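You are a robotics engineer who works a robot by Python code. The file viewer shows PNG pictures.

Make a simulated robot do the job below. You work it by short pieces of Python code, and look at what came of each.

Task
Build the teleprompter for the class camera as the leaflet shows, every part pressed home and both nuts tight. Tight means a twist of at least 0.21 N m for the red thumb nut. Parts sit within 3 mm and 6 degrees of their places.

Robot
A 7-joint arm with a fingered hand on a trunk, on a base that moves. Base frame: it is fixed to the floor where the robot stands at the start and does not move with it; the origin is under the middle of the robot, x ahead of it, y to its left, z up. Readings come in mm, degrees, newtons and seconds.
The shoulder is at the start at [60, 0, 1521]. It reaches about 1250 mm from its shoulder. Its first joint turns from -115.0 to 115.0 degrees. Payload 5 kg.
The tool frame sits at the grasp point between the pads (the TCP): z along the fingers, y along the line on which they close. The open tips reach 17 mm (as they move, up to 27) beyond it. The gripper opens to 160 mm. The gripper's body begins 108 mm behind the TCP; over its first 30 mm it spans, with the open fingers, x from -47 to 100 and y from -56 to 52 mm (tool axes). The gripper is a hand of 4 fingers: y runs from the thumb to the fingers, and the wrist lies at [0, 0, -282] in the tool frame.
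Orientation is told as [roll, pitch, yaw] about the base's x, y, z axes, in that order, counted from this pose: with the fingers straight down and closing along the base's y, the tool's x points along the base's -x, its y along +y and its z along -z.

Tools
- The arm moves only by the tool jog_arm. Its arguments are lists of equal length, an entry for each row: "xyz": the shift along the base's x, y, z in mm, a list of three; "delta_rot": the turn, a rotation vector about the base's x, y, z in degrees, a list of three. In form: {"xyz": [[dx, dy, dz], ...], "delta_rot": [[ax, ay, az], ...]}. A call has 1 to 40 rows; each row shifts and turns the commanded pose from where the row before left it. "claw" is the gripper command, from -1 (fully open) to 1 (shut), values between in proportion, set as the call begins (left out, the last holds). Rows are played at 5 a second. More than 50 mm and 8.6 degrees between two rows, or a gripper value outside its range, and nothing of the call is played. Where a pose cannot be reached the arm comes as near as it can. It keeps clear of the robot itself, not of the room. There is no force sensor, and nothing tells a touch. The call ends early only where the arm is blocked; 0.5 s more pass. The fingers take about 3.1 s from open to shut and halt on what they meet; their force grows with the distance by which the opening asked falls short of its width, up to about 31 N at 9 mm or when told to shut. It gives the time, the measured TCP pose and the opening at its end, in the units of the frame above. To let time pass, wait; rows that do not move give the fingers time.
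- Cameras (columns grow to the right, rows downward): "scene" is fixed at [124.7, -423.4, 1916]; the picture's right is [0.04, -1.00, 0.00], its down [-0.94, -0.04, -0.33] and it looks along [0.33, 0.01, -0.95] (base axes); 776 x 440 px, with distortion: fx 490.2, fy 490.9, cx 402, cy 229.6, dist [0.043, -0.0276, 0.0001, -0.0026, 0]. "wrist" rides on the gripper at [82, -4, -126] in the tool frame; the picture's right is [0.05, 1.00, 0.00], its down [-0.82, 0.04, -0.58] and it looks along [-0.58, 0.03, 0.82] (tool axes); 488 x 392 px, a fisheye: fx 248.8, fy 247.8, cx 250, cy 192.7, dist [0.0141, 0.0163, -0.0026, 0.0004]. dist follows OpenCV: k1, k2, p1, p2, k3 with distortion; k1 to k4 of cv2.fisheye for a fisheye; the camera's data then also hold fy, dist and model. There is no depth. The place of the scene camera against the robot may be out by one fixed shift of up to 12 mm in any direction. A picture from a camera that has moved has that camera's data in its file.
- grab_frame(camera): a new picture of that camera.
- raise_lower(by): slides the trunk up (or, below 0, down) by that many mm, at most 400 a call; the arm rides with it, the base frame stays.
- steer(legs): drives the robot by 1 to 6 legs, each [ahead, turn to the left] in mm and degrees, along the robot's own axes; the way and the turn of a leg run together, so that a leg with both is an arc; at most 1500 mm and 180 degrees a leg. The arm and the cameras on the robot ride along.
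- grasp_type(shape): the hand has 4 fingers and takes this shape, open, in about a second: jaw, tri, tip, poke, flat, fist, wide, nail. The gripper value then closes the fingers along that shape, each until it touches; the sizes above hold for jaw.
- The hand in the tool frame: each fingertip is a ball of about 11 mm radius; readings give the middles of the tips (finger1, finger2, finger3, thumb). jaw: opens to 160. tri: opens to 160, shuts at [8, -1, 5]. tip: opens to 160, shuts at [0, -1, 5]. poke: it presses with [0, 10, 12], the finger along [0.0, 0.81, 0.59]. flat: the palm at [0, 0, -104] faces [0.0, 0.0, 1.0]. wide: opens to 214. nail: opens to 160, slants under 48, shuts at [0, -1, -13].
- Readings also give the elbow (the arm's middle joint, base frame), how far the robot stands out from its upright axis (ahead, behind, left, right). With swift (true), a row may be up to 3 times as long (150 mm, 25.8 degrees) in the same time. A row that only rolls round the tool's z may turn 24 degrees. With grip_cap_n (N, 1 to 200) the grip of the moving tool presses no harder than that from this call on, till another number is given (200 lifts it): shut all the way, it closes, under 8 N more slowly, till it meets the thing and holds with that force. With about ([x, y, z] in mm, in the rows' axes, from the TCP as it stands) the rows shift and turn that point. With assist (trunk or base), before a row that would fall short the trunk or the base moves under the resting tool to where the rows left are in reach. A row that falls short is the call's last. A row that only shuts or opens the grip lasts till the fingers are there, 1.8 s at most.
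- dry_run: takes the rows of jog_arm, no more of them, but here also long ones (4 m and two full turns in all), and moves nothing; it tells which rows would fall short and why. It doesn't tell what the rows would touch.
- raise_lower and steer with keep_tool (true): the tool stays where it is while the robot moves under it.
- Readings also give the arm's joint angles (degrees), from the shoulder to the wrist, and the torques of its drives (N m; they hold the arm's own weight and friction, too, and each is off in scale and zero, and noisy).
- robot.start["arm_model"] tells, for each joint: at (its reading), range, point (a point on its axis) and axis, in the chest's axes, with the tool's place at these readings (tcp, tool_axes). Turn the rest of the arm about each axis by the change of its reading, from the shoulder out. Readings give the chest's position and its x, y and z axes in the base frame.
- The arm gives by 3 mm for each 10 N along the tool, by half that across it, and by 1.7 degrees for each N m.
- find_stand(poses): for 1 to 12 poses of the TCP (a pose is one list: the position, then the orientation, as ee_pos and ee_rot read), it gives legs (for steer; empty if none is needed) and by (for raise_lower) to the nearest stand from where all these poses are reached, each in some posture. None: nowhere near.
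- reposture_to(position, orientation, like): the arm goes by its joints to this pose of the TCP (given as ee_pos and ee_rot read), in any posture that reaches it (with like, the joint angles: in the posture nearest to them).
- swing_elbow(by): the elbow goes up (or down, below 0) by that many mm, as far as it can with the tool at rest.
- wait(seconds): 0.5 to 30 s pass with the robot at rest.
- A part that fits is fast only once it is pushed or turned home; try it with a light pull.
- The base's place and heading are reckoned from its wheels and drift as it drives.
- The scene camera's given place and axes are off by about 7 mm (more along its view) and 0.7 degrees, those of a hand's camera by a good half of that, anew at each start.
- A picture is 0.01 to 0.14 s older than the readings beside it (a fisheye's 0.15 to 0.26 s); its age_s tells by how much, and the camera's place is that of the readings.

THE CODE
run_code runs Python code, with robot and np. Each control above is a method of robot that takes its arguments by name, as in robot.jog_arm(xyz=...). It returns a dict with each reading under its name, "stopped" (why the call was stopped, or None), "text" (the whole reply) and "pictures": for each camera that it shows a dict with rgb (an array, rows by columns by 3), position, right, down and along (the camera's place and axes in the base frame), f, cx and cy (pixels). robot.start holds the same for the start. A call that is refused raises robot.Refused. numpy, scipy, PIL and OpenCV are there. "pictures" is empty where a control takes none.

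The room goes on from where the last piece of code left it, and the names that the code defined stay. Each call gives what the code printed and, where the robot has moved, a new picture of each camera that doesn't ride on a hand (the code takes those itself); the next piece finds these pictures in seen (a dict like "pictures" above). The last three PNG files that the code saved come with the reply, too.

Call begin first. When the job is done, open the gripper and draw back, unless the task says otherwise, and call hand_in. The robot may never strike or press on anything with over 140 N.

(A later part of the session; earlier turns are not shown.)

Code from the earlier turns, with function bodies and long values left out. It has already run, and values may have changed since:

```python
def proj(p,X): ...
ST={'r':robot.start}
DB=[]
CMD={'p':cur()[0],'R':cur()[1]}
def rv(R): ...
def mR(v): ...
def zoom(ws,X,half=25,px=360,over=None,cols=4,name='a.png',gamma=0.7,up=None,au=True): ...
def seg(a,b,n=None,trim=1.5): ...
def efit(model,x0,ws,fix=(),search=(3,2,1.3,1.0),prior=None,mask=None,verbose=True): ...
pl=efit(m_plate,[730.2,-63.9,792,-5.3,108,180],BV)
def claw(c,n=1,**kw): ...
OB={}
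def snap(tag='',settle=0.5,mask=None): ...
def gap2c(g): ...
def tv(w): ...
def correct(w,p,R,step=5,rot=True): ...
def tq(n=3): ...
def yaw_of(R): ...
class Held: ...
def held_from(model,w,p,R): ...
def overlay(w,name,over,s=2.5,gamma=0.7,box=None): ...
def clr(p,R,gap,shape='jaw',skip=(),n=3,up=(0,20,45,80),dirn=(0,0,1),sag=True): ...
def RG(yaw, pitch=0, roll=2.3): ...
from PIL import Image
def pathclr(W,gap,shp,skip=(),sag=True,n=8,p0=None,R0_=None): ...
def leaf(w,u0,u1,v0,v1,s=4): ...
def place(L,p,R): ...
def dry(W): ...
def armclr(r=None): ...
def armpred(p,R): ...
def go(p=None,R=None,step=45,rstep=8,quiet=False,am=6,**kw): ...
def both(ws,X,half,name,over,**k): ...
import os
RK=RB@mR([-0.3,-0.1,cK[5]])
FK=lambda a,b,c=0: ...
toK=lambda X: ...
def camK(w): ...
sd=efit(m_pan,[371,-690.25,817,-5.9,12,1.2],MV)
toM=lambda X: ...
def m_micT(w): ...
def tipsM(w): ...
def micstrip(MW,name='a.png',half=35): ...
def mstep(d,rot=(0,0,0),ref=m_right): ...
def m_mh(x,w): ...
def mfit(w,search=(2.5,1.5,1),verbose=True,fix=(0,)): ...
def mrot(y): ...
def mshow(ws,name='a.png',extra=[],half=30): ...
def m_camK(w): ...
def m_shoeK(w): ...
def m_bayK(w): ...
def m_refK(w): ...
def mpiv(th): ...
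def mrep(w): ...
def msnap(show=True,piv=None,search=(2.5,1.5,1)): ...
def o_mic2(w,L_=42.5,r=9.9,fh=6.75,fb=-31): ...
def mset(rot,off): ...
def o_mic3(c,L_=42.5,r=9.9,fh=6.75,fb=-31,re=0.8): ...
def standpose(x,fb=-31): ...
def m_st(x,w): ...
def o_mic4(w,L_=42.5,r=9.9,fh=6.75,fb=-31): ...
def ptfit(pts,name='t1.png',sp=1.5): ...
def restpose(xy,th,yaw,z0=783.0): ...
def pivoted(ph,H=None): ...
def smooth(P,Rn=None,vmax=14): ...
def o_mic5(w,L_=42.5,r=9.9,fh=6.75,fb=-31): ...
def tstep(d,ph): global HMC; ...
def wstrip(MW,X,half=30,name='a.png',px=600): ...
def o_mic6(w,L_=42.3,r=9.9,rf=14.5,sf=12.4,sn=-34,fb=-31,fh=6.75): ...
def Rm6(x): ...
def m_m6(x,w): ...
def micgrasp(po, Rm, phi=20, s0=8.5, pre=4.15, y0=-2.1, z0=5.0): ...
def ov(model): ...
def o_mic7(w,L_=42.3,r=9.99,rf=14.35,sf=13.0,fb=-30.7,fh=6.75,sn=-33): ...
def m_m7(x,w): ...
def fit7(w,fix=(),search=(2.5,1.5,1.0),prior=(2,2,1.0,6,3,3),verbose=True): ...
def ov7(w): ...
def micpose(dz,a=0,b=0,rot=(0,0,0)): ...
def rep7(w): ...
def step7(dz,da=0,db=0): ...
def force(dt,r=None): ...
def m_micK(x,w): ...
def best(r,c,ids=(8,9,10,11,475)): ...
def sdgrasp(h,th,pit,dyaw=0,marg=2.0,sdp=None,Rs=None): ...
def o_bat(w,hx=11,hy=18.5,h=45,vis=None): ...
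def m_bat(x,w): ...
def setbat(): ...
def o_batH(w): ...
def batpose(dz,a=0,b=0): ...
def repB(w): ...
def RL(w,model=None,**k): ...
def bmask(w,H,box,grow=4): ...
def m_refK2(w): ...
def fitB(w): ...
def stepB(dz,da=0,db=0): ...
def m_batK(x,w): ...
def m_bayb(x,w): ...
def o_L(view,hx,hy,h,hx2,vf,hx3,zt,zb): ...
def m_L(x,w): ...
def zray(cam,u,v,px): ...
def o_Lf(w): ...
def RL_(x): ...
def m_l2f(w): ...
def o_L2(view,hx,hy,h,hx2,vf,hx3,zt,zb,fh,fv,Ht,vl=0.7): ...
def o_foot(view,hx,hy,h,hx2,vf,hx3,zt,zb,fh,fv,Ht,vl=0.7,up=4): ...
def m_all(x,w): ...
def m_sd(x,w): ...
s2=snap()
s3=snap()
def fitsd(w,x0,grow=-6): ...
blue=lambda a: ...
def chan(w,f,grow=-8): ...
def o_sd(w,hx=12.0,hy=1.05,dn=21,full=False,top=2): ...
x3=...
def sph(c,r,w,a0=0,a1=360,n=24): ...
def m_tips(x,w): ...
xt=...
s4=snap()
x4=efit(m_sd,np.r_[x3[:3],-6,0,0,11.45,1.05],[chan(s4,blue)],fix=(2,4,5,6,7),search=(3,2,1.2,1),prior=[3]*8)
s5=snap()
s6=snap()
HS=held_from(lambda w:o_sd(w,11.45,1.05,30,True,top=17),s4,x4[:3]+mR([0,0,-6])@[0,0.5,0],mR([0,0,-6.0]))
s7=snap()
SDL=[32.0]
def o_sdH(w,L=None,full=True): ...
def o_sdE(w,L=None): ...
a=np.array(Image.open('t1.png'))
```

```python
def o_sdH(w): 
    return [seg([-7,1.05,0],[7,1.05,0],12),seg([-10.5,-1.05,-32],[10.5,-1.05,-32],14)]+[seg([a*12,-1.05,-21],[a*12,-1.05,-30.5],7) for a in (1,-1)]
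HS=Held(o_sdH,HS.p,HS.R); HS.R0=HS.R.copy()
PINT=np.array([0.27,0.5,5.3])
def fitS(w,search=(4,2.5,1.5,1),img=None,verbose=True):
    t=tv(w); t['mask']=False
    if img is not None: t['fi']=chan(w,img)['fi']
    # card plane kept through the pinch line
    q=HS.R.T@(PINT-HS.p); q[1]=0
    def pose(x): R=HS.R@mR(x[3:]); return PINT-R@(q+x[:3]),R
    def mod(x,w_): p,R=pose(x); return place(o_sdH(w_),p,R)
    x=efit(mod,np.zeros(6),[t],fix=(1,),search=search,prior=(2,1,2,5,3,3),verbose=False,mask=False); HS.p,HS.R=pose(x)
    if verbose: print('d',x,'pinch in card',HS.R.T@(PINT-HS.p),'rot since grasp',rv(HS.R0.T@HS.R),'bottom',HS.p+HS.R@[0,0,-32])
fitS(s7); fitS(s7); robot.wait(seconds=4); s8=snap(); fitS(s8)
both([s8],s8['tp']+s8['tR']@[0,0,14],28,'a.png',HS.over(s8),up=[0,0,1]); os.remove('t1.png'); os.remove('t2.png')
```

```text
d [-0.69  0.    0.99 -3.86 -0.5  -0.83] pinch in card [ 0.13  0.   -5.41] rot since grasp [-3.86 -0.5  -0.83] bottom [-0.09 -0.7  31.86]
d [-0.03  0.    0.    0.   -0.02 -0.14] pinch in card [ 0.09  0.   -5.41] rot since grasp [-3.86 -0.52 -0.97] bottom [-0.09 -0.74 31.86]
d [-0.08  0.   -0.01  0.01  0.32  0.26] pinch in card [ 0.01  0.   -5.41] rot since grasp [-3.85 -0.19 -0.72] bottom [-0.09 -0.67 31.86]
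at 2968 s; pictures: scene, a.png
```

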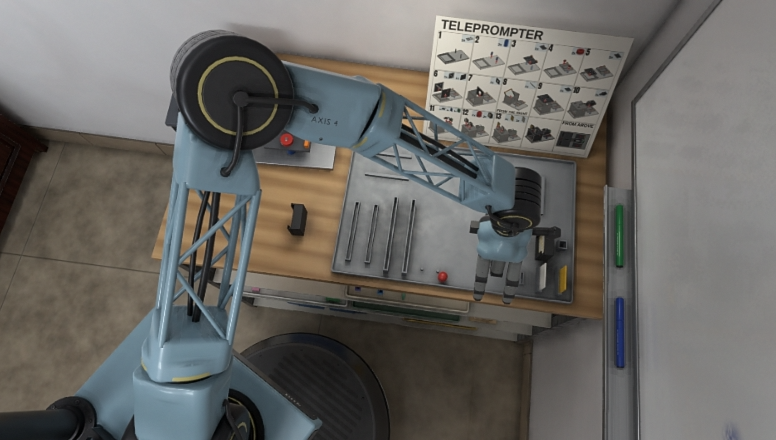

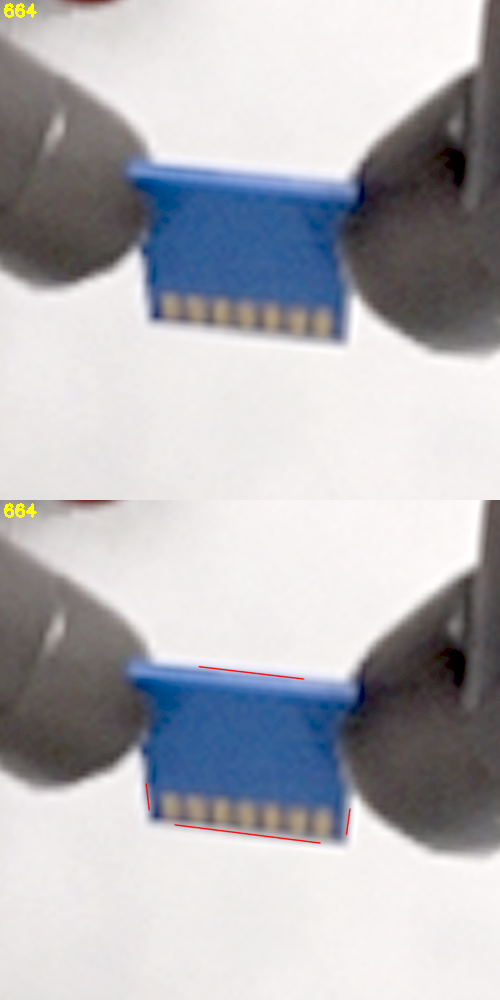

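```python
def sdpose(dz,a=0,b=0,rot=(0,0,0)):
    R=RK@mR(rot); return FK(a,-28+b,dz)+R@[0,0,32],R
def repS(w):
    p,R=HS.world(w); print('rot',rv(RK.T@R),'bottom',toK(p+R@[0,0,-32])-[0,-28,0],'top',toK(p)-[0,-28,0])
pT,RT_=HS.toolpose(*sdpose(12,0,-1)); print(pT,yaw_of(RT_),armpred(pT,RT_))
W=[(np.array([450,-560,950.]),CMD['R']),(np.array([620,-380,960.]),RT_),(np.array([720,-230,960.]),RT_),(pT+[0,-25,12],RT_),(pT,RT_)]
print(pathclr(W,19,'tip'),dry(W))
```

```text
[ 747.55 -161.1   947.86] 86.67364192718394 (62.9, 'shelf')
[(86.0, 'rim2'), (117.2, 'ghold'), (51.0, 'batB'), (31.9, 'micB'), (7.5, 'micB')] every row is in reach
fingertips at the last pose, as now bent (base frame): [[652.0, -185.0, 947.0], [728.0, -159.0, 941.0], [654.0, -125.0, 946.0], [770.0, -162.0, 942.0]]
at 2968 s; pictures: scene
```

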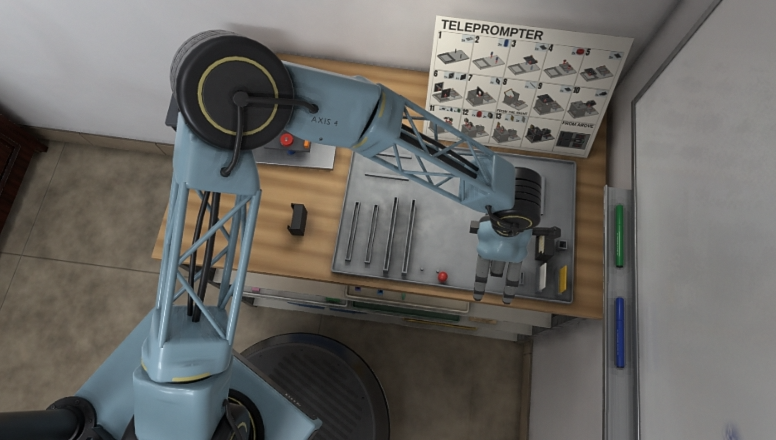

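```python
for p,R in W:
    go(p,R,step=28 if p[0]<730 else 10,rstep=5,quiet=True)
    if ST['r']['stopped']: print('stopped'); break
print(armclr(),ST['r']['joint angles'])
SBOX=((-12,12),(-1,1),(-32,0))
def m_refK3(w): return m_refK(w)
w=snap(); RL(w,m_refK3,mask=bmask(w,HS,SBOX)); repS(w)
overlay(w,'a.png',ov(m_refK(w))+HS.over(w),s=2.5)
both([w],FK(0,-28,14),32,'b.png',ov(m_refK(w))+HS.over(w),up=[0,0,1]); os.remove('t1.png'); os.remove('t2.png')
```

```text
(86.0, 'shelf') [-69.1, 56.0, -60.3, 91.9, 50.2, 66.0, 144.4]
reloc [-0.15  1.07  0.47 -0.01  0.01 -0.01] mad 0.21 n 178 true-cmd [1.3  2.91 0.2 ] [-0.02  0.11  0.18]
rot [-0.03  0.11  0.18] bottom [ 1.06  1.97 12.22] top [ 1.12  1.98 44.22]
at 2977 s; pictures: scene, a.png, b.png
```

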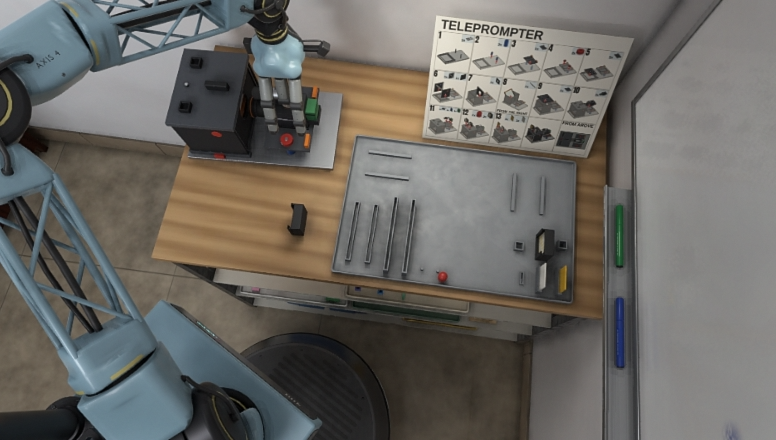

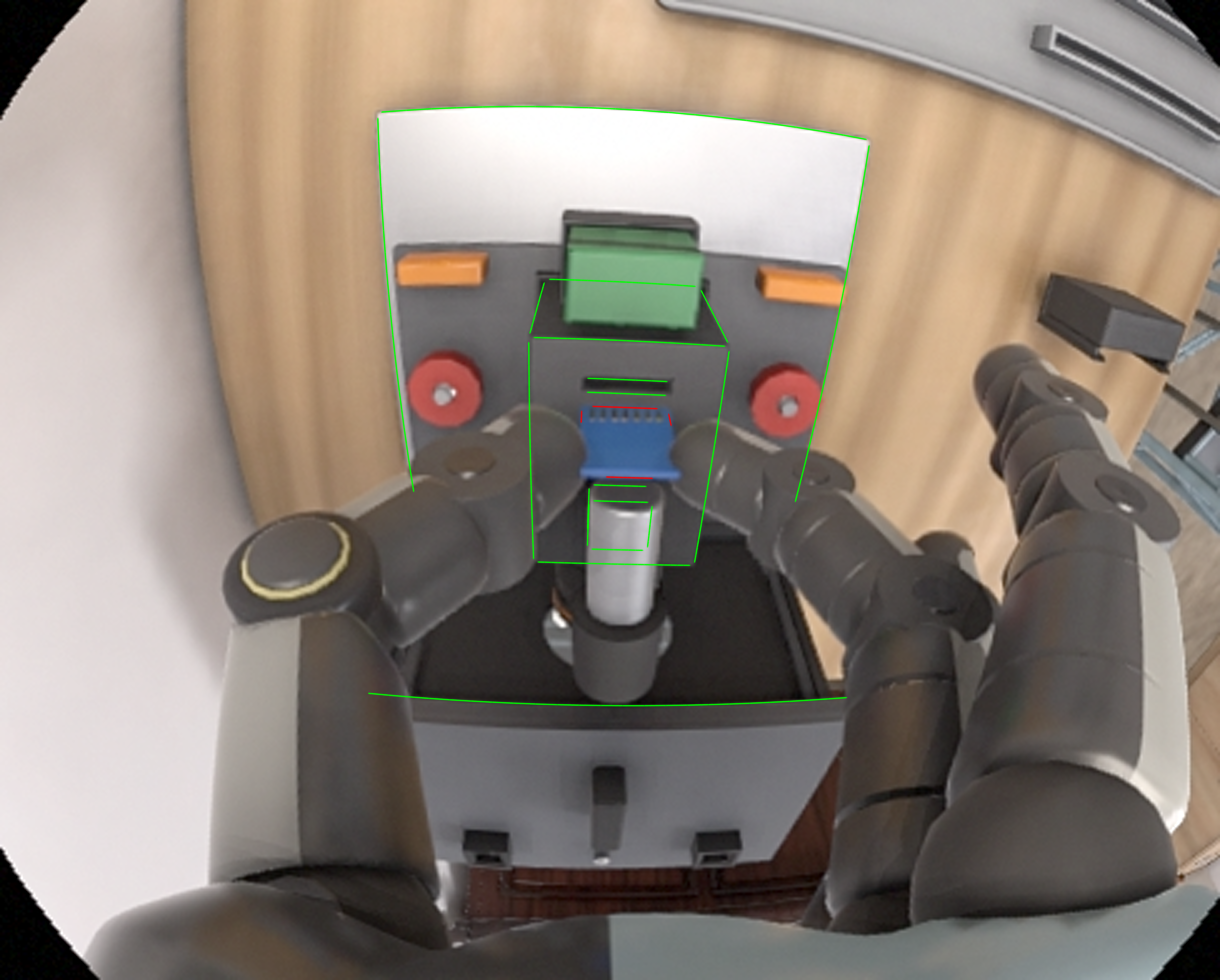

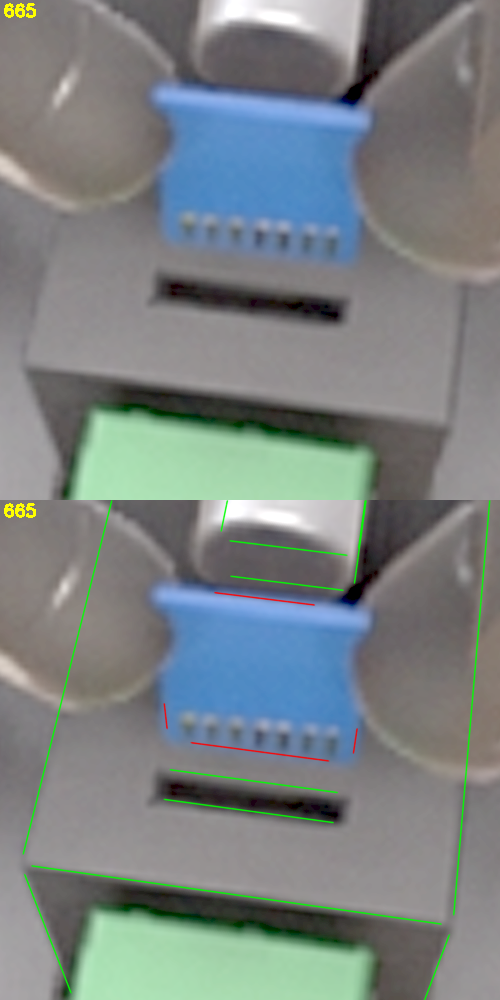

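```python
correct(w,*HS.toolpose(*sdpose(6)),step=3); w=snap(); RL(w,m_refK3,mask=bmask(w,HS,SBOX)); repS(w); wa=w
correct(w,*HS.toolpose(*sdpose(2)),step=2); w=snap(); RL(w,m_refK3,mask=bmask(w,HS,SBOX)); repS(w)
SLOT=[np.array([FK(-13.2,-30.25,0),FK(13.2,-30.25,0),FK(13.2,-25.75,0),FK(-13.2,-25.75,0),FK(-13.2,-30.25,0)])]
both([wa,w],FK(0,-28,6),22,'a.png',SLOT+HS.over(w),up=[0,0,1]); os.remove('t1.png'); os.remove('t2.png')
```

```text
reloc [-0.32  2.2   0.54 -0.01  0.01 -0.01] mad 0.20 n 167 true-cmd [ 1.45  2.66 -0.19] [-0.03  0.2   0.36]
rot [-0.01  0.09  0.18] bottom [ 0.11 -0.24  5.6 ] top [ 0.16 -0.23 37.6 ]
reloc [-0.47  0.78  1.14 -0.01  0.01 -0.01] mad 0.13 n 174 true-cmd [ 1.04  2.94 -0.35] [-0.07  0.3   0.58]
rot [-0.05  0.09  0.22] bottom [-0.48  0.22  1.85] top [-0.43  0.24 33.85]
at 2980 s; pictures: scene, a.png
```

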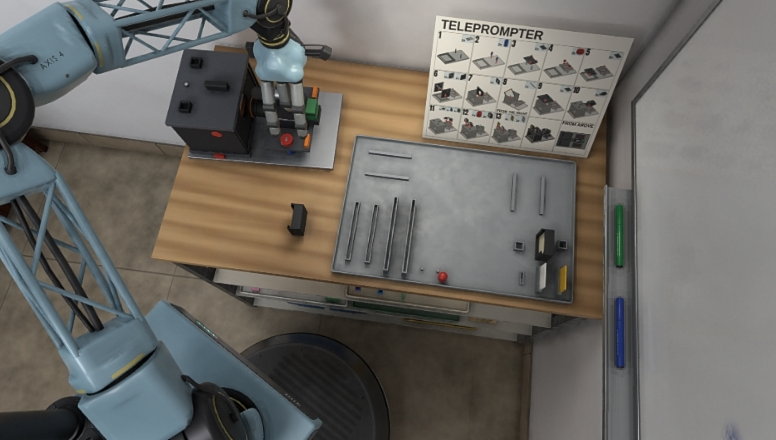

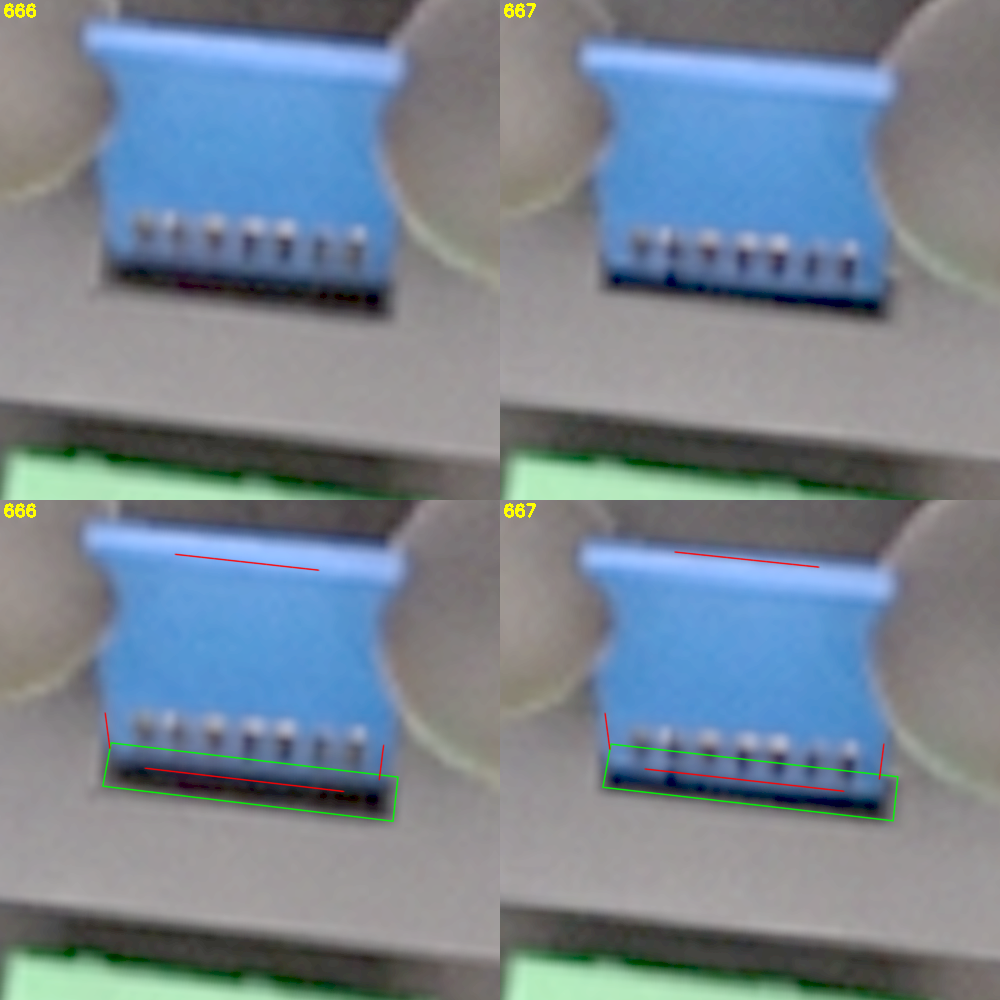

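```python
t0=tq(3)
def stepS(dz,da=0,db=0):
    go(CMD['p']+RK@[da,db,dz],step=1.5,quiet=True); t=tq(2); w=snap(settle=0); RL(w,m_refK3,mask=bmask(w,HS,SBOX),verbose=False); repS(w); print('   true-cmd',w['tp']-w['cmd_p'],'F',force(t-t0)); return w
ws=[stepS(-2,0.25,-0.15),stepS(-2),stepS(-2)]
ims=[]
for w in ws:
    zoom([w],FK(0,-28,8),half=24,px=540,name='t1.png',up=[0,0,1],gamma=0.5,over=SLOT+HS.over(w)); ims.append(np.array(Image.open('t1.png')))
os.remove('t1.png'); Image.fromarray(np.hstack(ims)).save('a.png')
```

```text
rot [-0.03  0.1   0.2 ] bottom [-1.05 -0.13 -0.3 ] top [-1.   -0.11 31.7 ]
   true-cmd [ 0.21  2.78 -0.49] F [0.63 0.43 1.4 ]
rot [-0.02  0.11  0.21] bottom [-0.58  0.11 -1.41] top [-0.52  0.12 30.59]
   true-cmd [0.7  2.98 0.4 ] F [-0.22  0.64  1.13]
rot [0.02 0.12 0.2 ] bottom [-0.66 -0.4  -3.95] top [-0.6  -0.41 28.05]
   true-cmd [ 0.58  2.46 -0.15] F [-0.2  -0.1   0.28]
at 2987 s; pictures: scene, a.png
```

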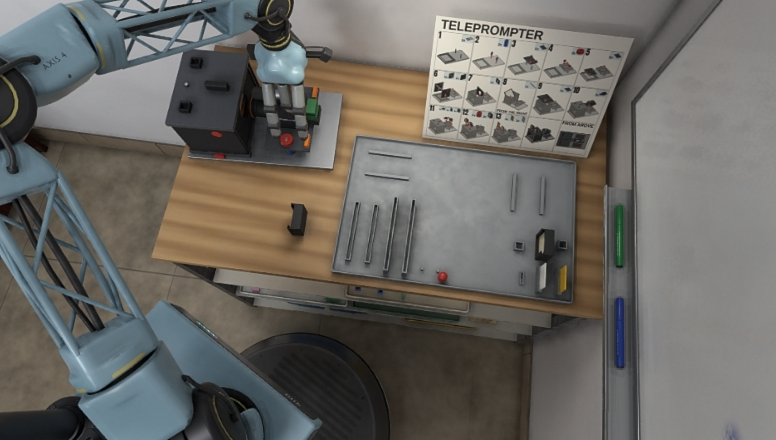

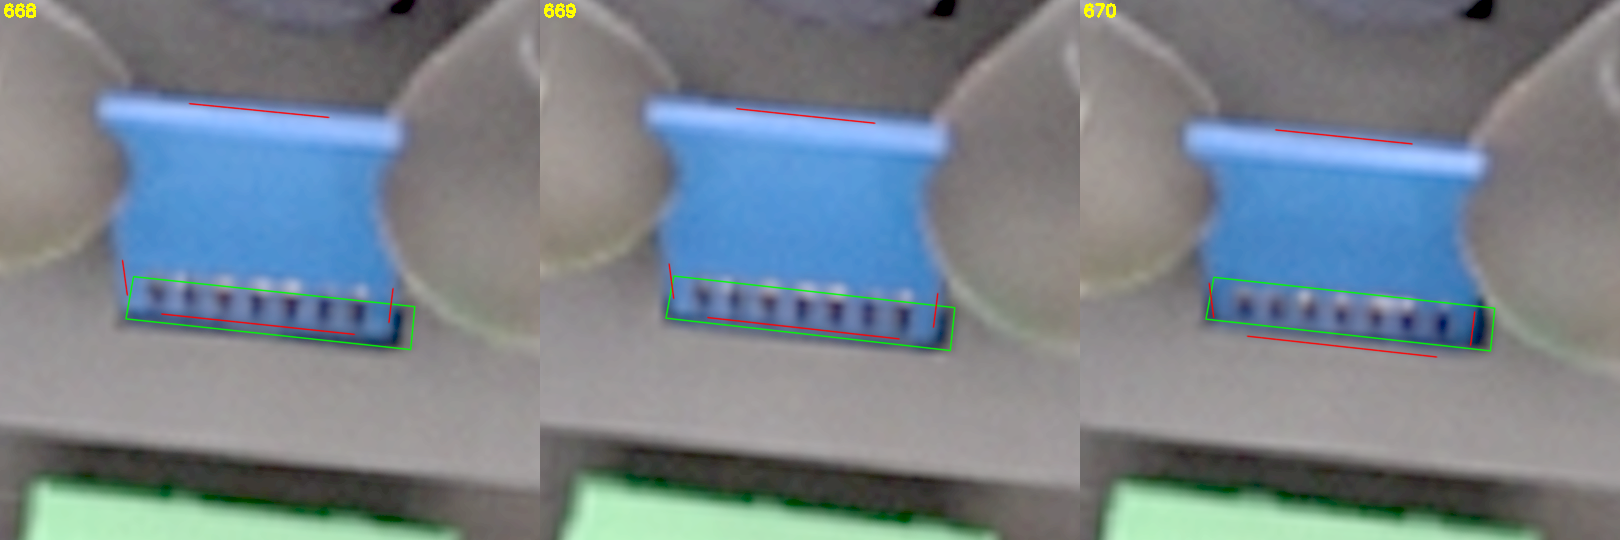

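```python
ws=[stepS(-2,0.3,0.2),stepS(-2),stepS(-2)]
ims=[]
for w in ws:
    zoom([w],FK(0,-28,8),half=24,px=540,name='t1.png',up=[0,0,1],gamma=0.5,over=SLOT+HS.over(w)); ims.append(np.array(Image.open('t1.png')))
os.remove('t1.png'); Image.fromarray(np.hstack(ims)).save('a.png')
```

```text
rot [-0.06  0.09  0.22] bottom [-0.75  0.22 -5.85] top [-0.69  0.25 26.15]
   true-cmd [ 0.22  2.95 -0.04] F [-0.88 -0.28 -0.28]
rot [-0.06  0.1   0.19] bottom [-0.19  0.68 -7.79] top [-0.13  0.71 24.21]
   true-cmd [0.81 3.37 0.01] F [-1.06  1.26  1.84]
rot [-0.02  0.12  0.25] bottom [ 0.11  0.07 -9.41] top [ 0.18  0.08 22.59]
   true-cmd [1.08 2.72 0.39] F [-1.15 -0.13  0.06]
at 2992 s; pictures: scene, a.png
```

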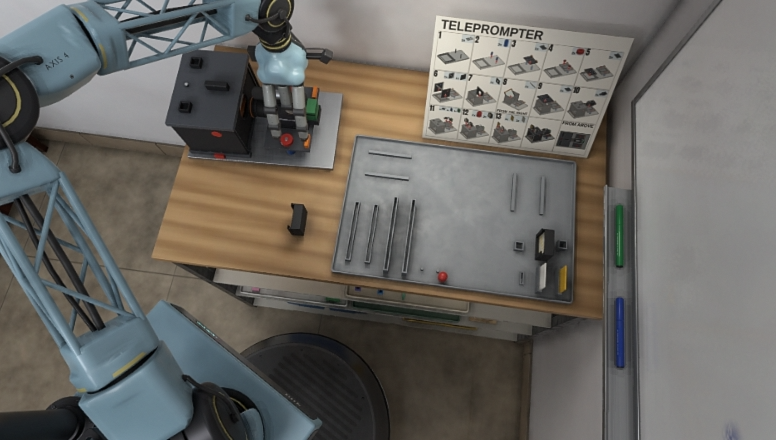

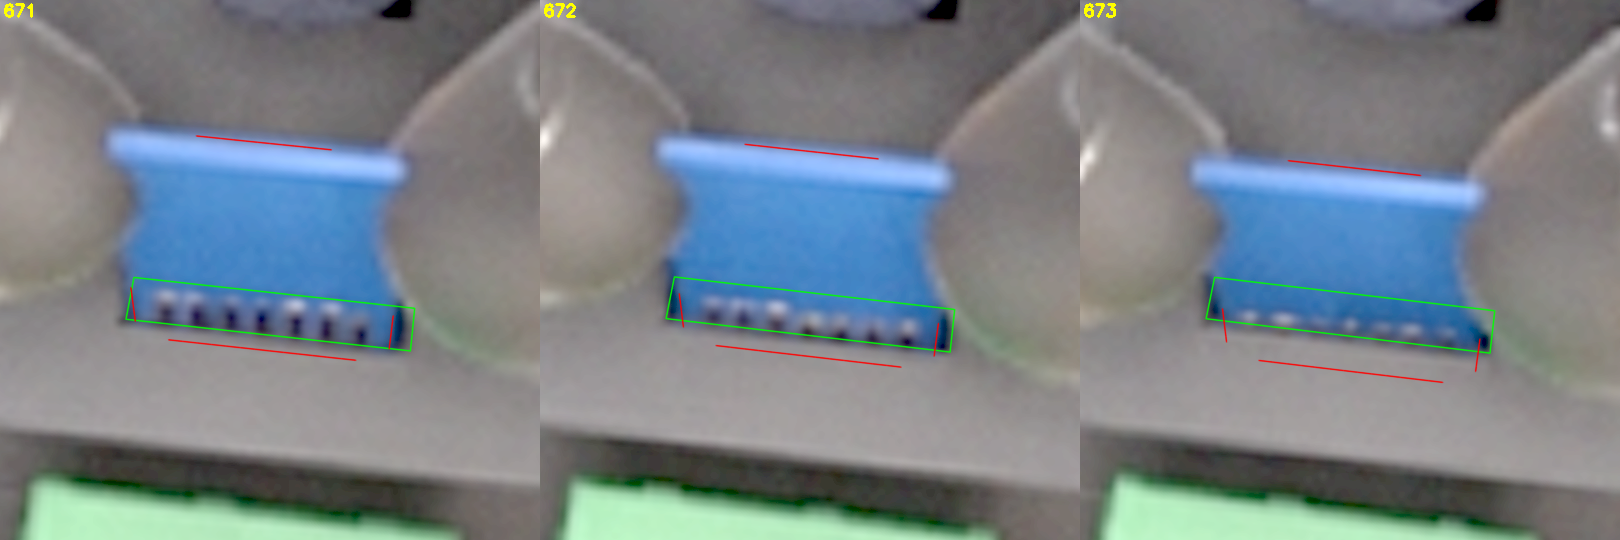

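```python
wa=stepS(-2)
claw(gap2c(36),3,grip_cap_n=200); w=snap(); RL(w,m_refK3); wb=w
def m_sdK(x,w):
    R=RK@mR([x[3],x[4],0]); p=FK(x[0],-28+x[1],x[2]); dn=max(3,min(x[2],20)-1.5)
    return place([seg([-10,1.05,0],[10,1.05,0],12),seg([-10,-1.05,0],[10,-1.05,0],12)],p,R)
zoom([wa,wb],FK(0,-28,8),half=24,px=700,name='a.png',up=[0,0,1],gamma=0.5,over=SLOT+[(np.array([FK(13,-29,z),FK(16,-29,z)]),(255,0,0)) for z in (0,5,10,15,20)])
```

```text
rot [0.   0.13 0.2 ] bottom [  0.21  -0.55 -11.42] top [ 0.28 -0.55 20.58]
   true-cmd [1.14 2.09 0.39] F [-0.13 -0.44  1.39]
reloc [ 0.1   0.67  0.46 -0.01  0.01 -0.01] mad 0.18 n 175 true-cmd [1.35 1.95 0.35] [-0.02  0.33  0.56]
at 2996 s; pictures: scene, a.png
```

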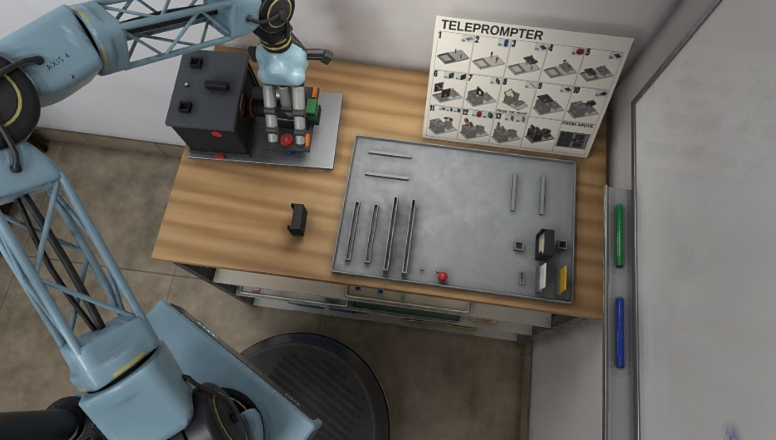

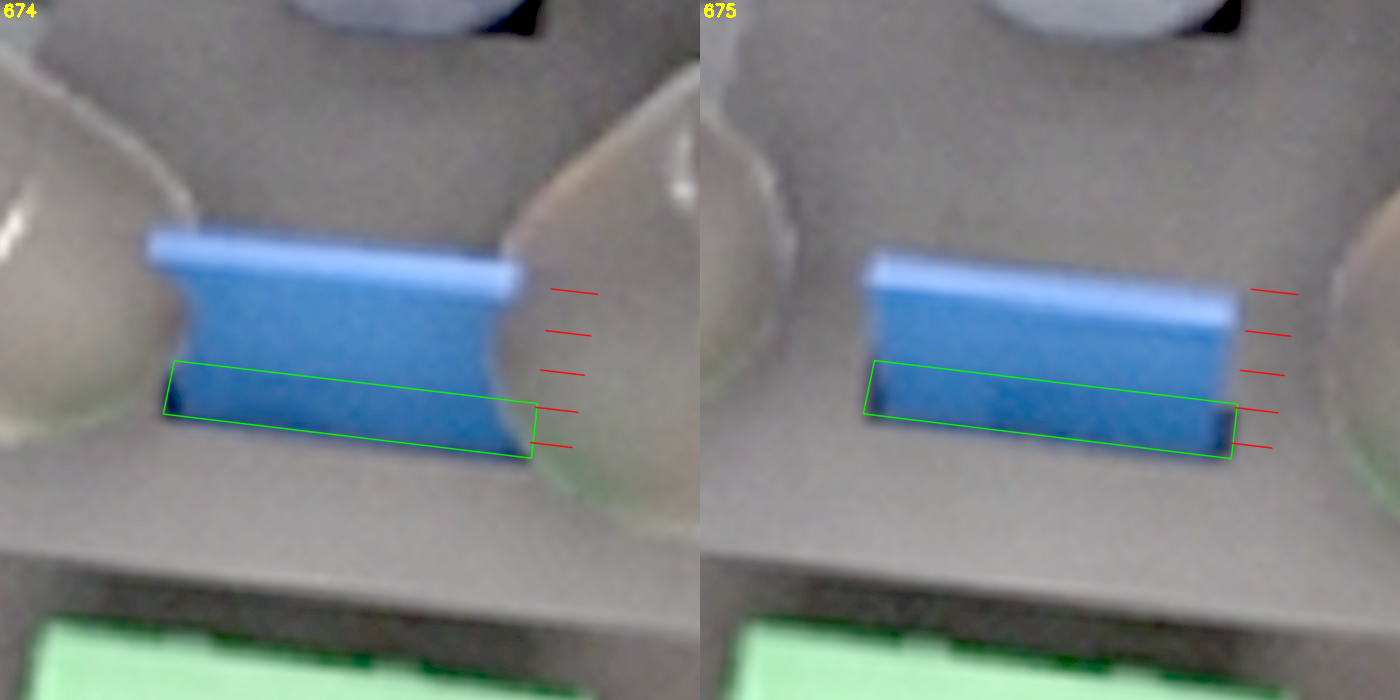

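```python
go(CMD['p']+[0,-1,26],step=8,quiet=True)
claw(1,4,grip_cap_n=200); w=snap(); RL(w,m_refK3); print(w['tips'].ravel(),w['gap'])
Rp=RK@RG(90,-4,0.5)
def pushS(h,b=-0.3): return FK(0,-28+b,h)-Rp@[0.25,-0.3,5+12.5],Rp
print(clr(*pushS(10),0,'tip',n=3,up=(0,10,20)))
correct(w,*pushS(21),step=4); w=snap(); RL(w,m_refK3); print(toK(w['tp']+w['tR']@[0.25,-0.3,17.5])-[0,-28,0])
zoom([w],FK(0,-28,14),half=30,px=700,name='a.png',up=[0,0,1],gamma=0.5,over=SLOT)
```

```text
reloc [-0.19  1.02  0.44 -0.01  0.01 -0.  ] mad 0.20 n 153 true-cmd [ 1.17  2.45 -0.61] [-0.05  0.3   0.59]
[ 30.2  99.    2.9  -0.7   7.1   5.3 -30.1  98.9   3.    0.2  -8.8   3. ] 0.1
[(4.3, 'micB'), (10.6, 'camB'), (19.4, 'batB')]
reloc [-0.14  1.    0.41 -0.01 -0.   -0.  ] mad 0.20 n 159 true-cmd [ 1.33  2.87 -0.41] [-0.39  0.19  0.54]
[ 0.17  0.03 21.19]
at 3002 s; pictures: scene, a.png
```

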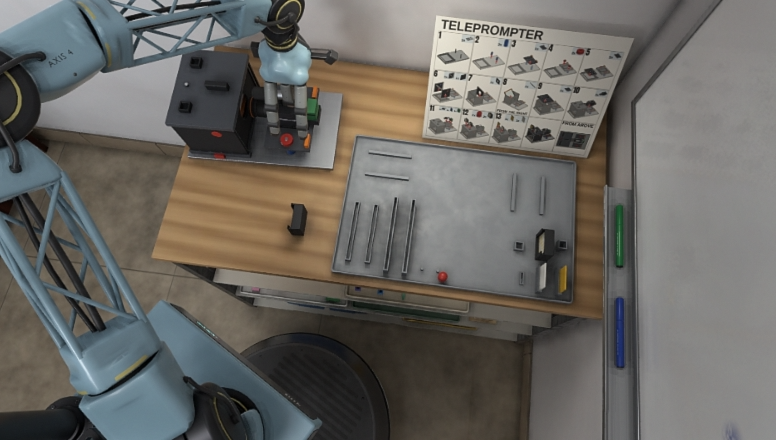

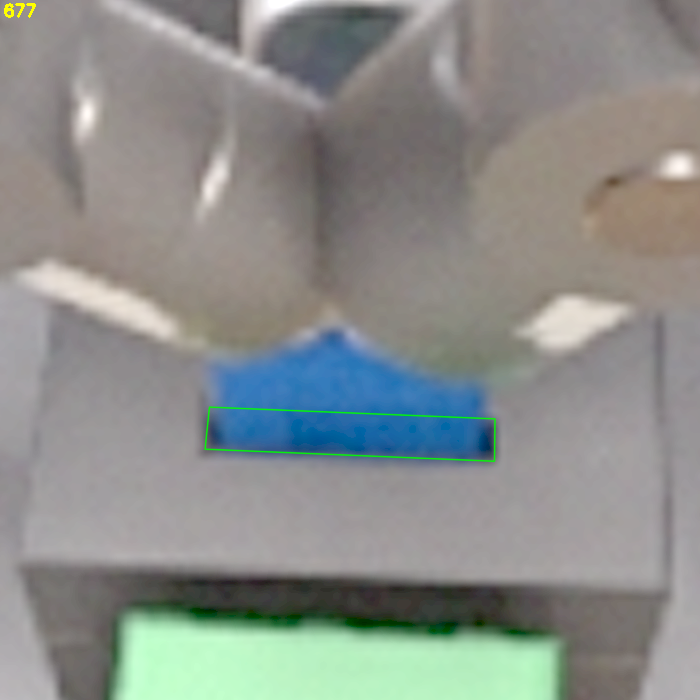

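```python
t0=tq(3)
def stepP(dz,da=0,db=0,ref=None,mask=None):
    go(CMD['p']+RK@[da,db,dz],step=1.5,quiet=True); t=tq(2); w=snap(settle=0); RL(w,ref or m_refK3,verbose=False); w['F']=force(t-t0)
    print('tip',toK(w['tp']+w['tR']@[0.25,-0.3,17.5])-[0,-28,0],'true-cmd',w['tp']-w['cmd_p'],'F',w['F']); return w
ws=[]
for i in range(12):
    w=stepP(-2 if i else -4,0,-0.2 if i==0 else 0); ws.append(w)
    if (w['tp']-w['cmd_p'])[2]>5.5 or w['F'][2]<-17: break
zoom([ws[0],ws[len(ws)//2],ws[-1]],FK(0,-28,14),half=30,px=540,name='a.png',up=[0,0,1],gamma=0.5,over=SLOT)
```

```text
tip [ 0.74 -0.36 17.22] true-cmd [ 1.87  2.66 -0.38] F [ 0.5  -0.75 -0.18]
tip [-0.36 -0.25 16.11] true-cmd [0.78 2.84 0.51] F [ 0.47  0.63 -1.86]
tip [ 0.08 -0.13 15.75] true-cmd [1.18 2.92 2.14] F [-0.77  0.37 -3.55]
tip [ 0.35 -0.35 15.42] true-cmd [1.4  2.7  3.82] F [  1.21   0.15 -10.11]
tip [ 0.5  -0.7  15.31] true-cmd [1.52 2.35 5.7 ] F [  1.24   0.85 -11.26]
at 3012 s; pictures: scene, a.png
```

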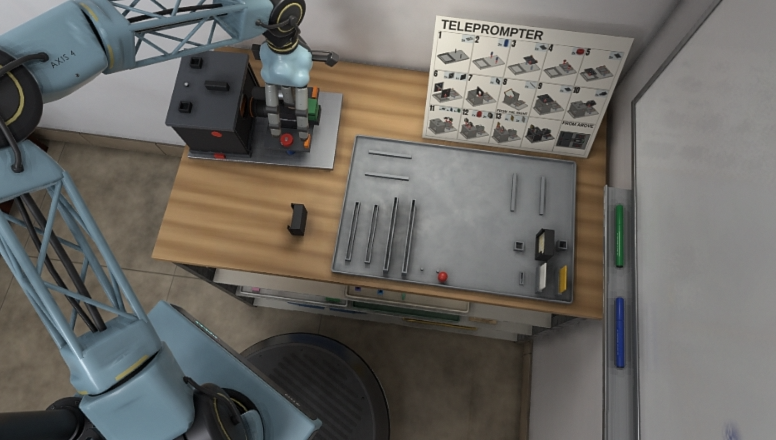

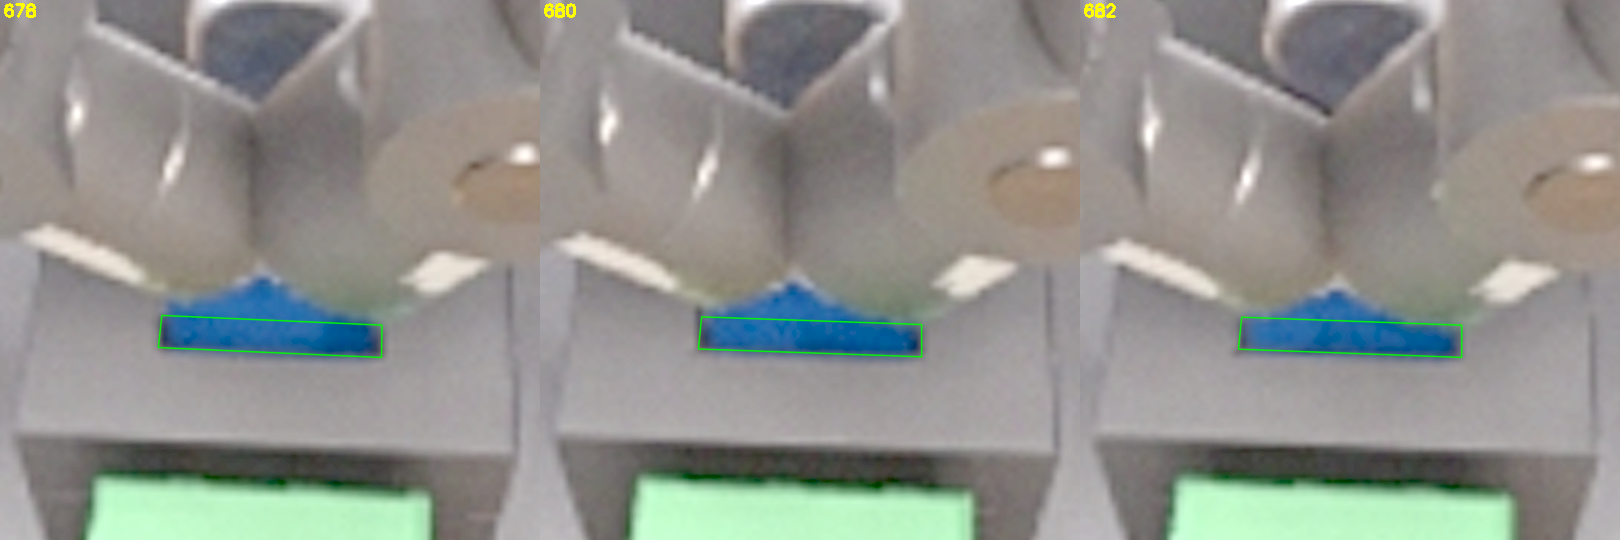

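```python
for i in range(4):
    w=stepP(-1.5); ws.append(w)
    if w['F'][2]<-28: break
print(ST['r']['fingertips'])
zoom(ws[-3:],FK(0,-28,14),half=30,px=540,name='a.png',up=[0,0,1],gamma=0.5,over=SLOT)
```

```text
tip [ 0.56 -1.08 15.18] true-cmd [1.53 1.95 7.08] F [  0.19  -2.18 -14.52]
tip [ 0.34 -0.92 15.18] true-cmd [1.26 2.16 8.58] F [ -4.33  -0.39 -18.37]
tip [ 0.31 -0.96 15.09] true-cmd [1.2  2.13 9.99] F [ -2.25  -0.65 -22.16]
tip [ 0.34 -1.09 15.11] true-cmd [ 1.21  2.   11.5 ] F [ -5.15  -0.17 -23.85]
[[30.2, 95.0, 5.1], [-0.7, 7.1, 5.3], [-30.2, 93.2, 4.5], [-0.2, -8.3, 2.4]]
at 3017 s; pictures: scene, a.png
```

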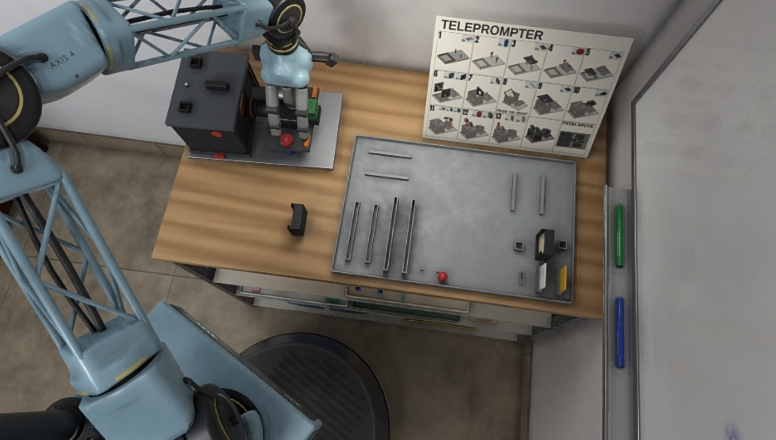

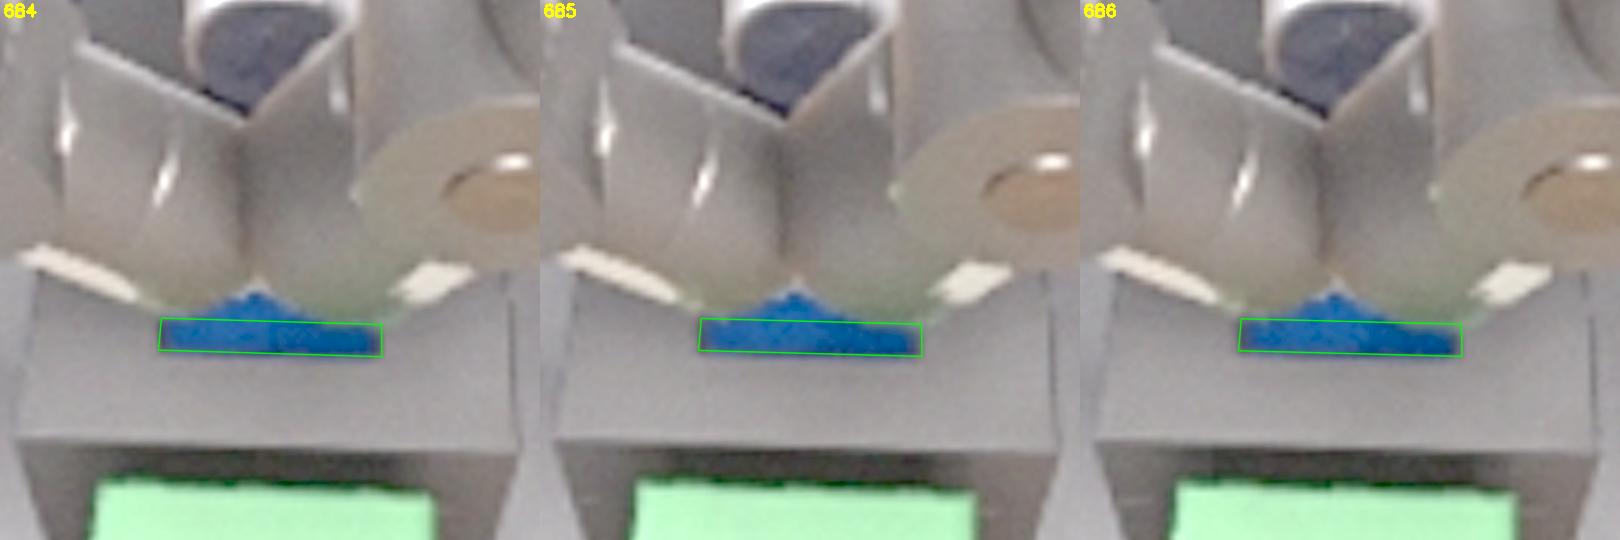

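```python
go(CMD['p']+[0,0,14],step=3,quiet=True); go(CMD['p']+[0,-8,30],step=8,quiet=True); claw(gap2c(70),3); wa=snap(); RL(wa,m_refK3)
def m_sdK(x,w):
    R=RK@mR([x[3],x[4],0]); p=FK(x[0],-28+x[1],x[2])
    return place([seg([-10,1.05,0],[10,1.05,0],12),seg([-10,-1.05,0],[10,-1.05,0],12)]+[seg([a*12,-1.05,-1.5],[a*12,-1.05,-8],5) for a in (1,-1)],p,R)
for w in (wb,wa): xk=efit(m_sdK,[0,0,15.5,0,0],[w],fix=(1,3,4),search=(2,1.2,1))
c=[]
for v in (DB if isinstance(DB,list) else DB.values()):
    if 'tp' in v and 500<v['id']<665:
        d=toK(v['position'])-[0,-28,0]; uv=proj(v,FK(0,-28,0))
        if np.linalg.norm(d)<330 and 5<uv[0]<483 and 5<uv[1]<350: c.append((abs(round(float(np.degrees(np.arctan2(d[1],d[2]))),1)),v['id'],np.round(d)))
c.sort(key=lambda t:t[0]); print(*c[:14],sep='\n')
zoom([wa],FK(0,-28,8),half=24,px=600,name='b.png',up=[0,0,1],gamma=0.5,over=SLOT+ov(m_sdK(xk,wa)))
zoom([DB[t[1]] for t in c[:8]],FK(0,-28,-4),half=20,px=400,name='a.png',gamma=0.5)
```

```text
reloc [ 0.54  1.89  0.97 -0.01  0.   -0.  ] mad 0.20 n 199 true-cmd [ 1.57  3.69 -0.04] [-0.4   0.17  0.52]
[ 0.02  0.   15.45  0.    0.  ] mad 0.12 n 34 sd [0.08 0.1 ]
[-0.07  0.   15.91  0.    0.  ] mad 0.14 n 34 sd [0.13 0.14]
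(11.1, 573, array([ 53., -34., 174.]))
(12.1, 594, array([ 54., -37., 172.]))
(12.7, 595, array([-180.,  -38.,  168.]))
(13.7, 574, array([ 51., -39., 158.]))
(13.8, 575, array([ 51., -38., 155.]))
(13.9, 576, array([ 51., -38., 153.]))
(14.2, 578, array([ 50., -38., 149.]))
(14.3, 582, array([ 50., -37., 144.]))
(14.3, 583, array([ 50., -37., 144.]))
(14.3, 593, array([ 52., -36., 143.]))
(14.4, 584, array([ 51., -37., 143.]))
(14.4, 585, array([ 51., -37., 143.]))
(14.4, 586, array([ 50., -37., 143.]))
(14.4, 591, array([ 52., -37., 143.]))
at 3022 s; pictures: scene, b.png, a.png
```

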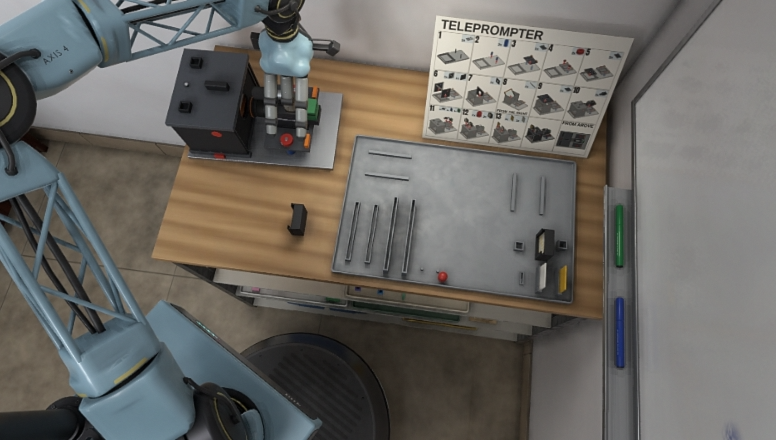

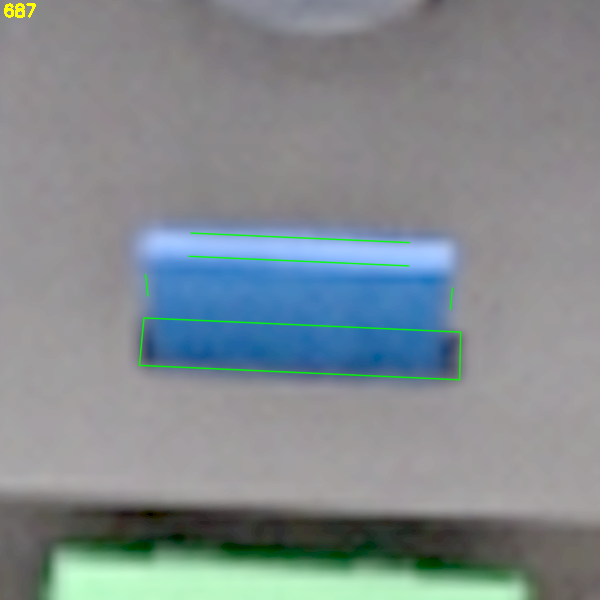

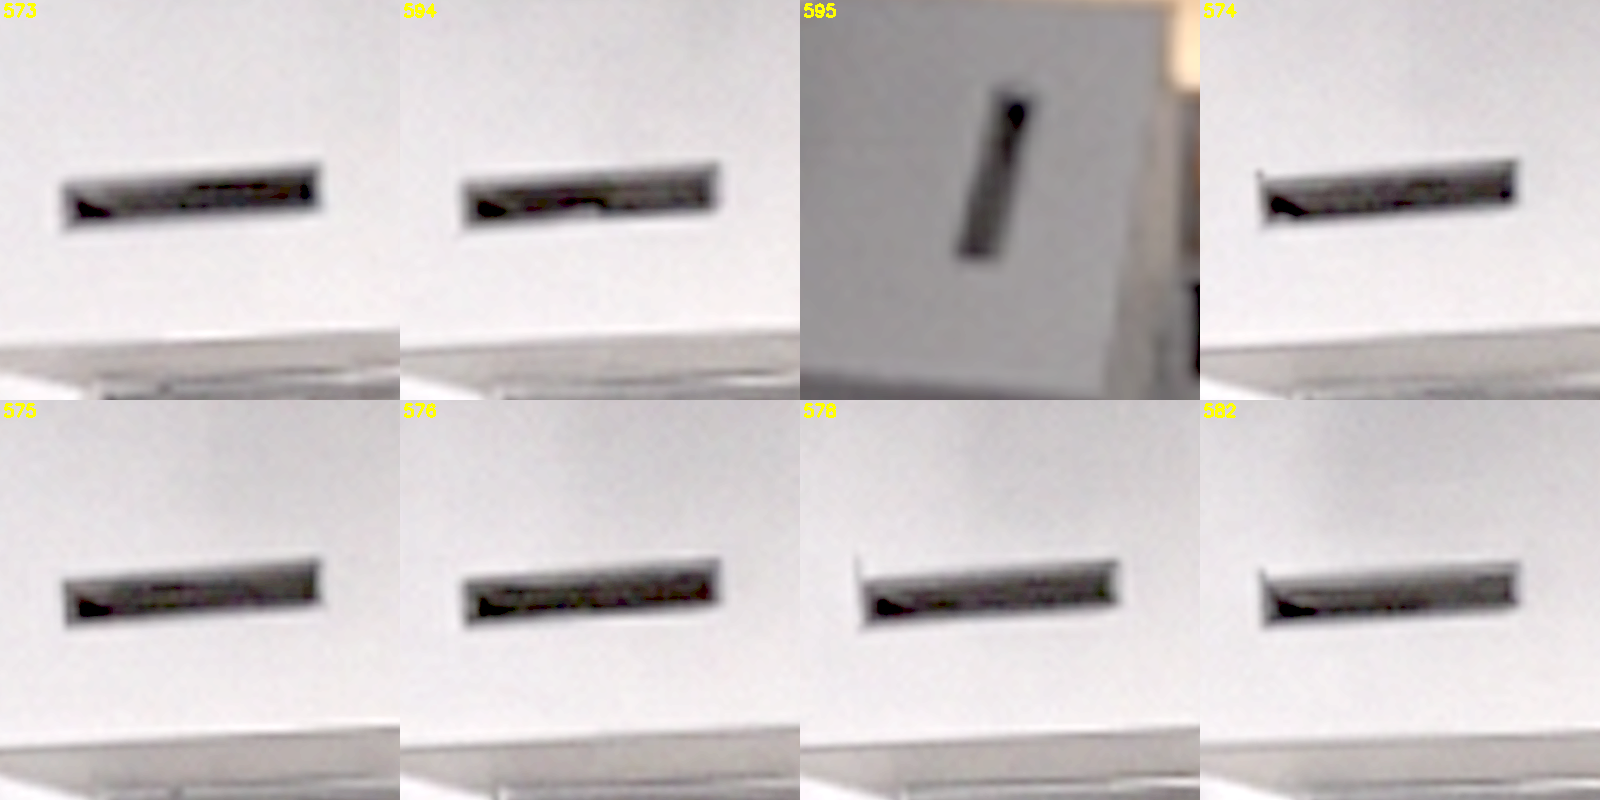

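```python
A=leaf(DB[475],-43,39,80,153,s=16); Image.fromarray(A).save('a.png'); print(A.shape)
print(pl, OB['base'])
```

```text
(1168, 1312, 3)
[752.41 -60.82 794.65  -3.39 107.27 179.08] (array([752.41, -60.82, 787.5 ]), array([[ 1.  ,  0.06,  0.  ],
       [-0.06,  1.  ,  0.  ],
       [ 0.  ,  0.  ,  1.  ]]), array([108. , 180. ,   7.5]))
at 3022 s; pictures: a.png
```

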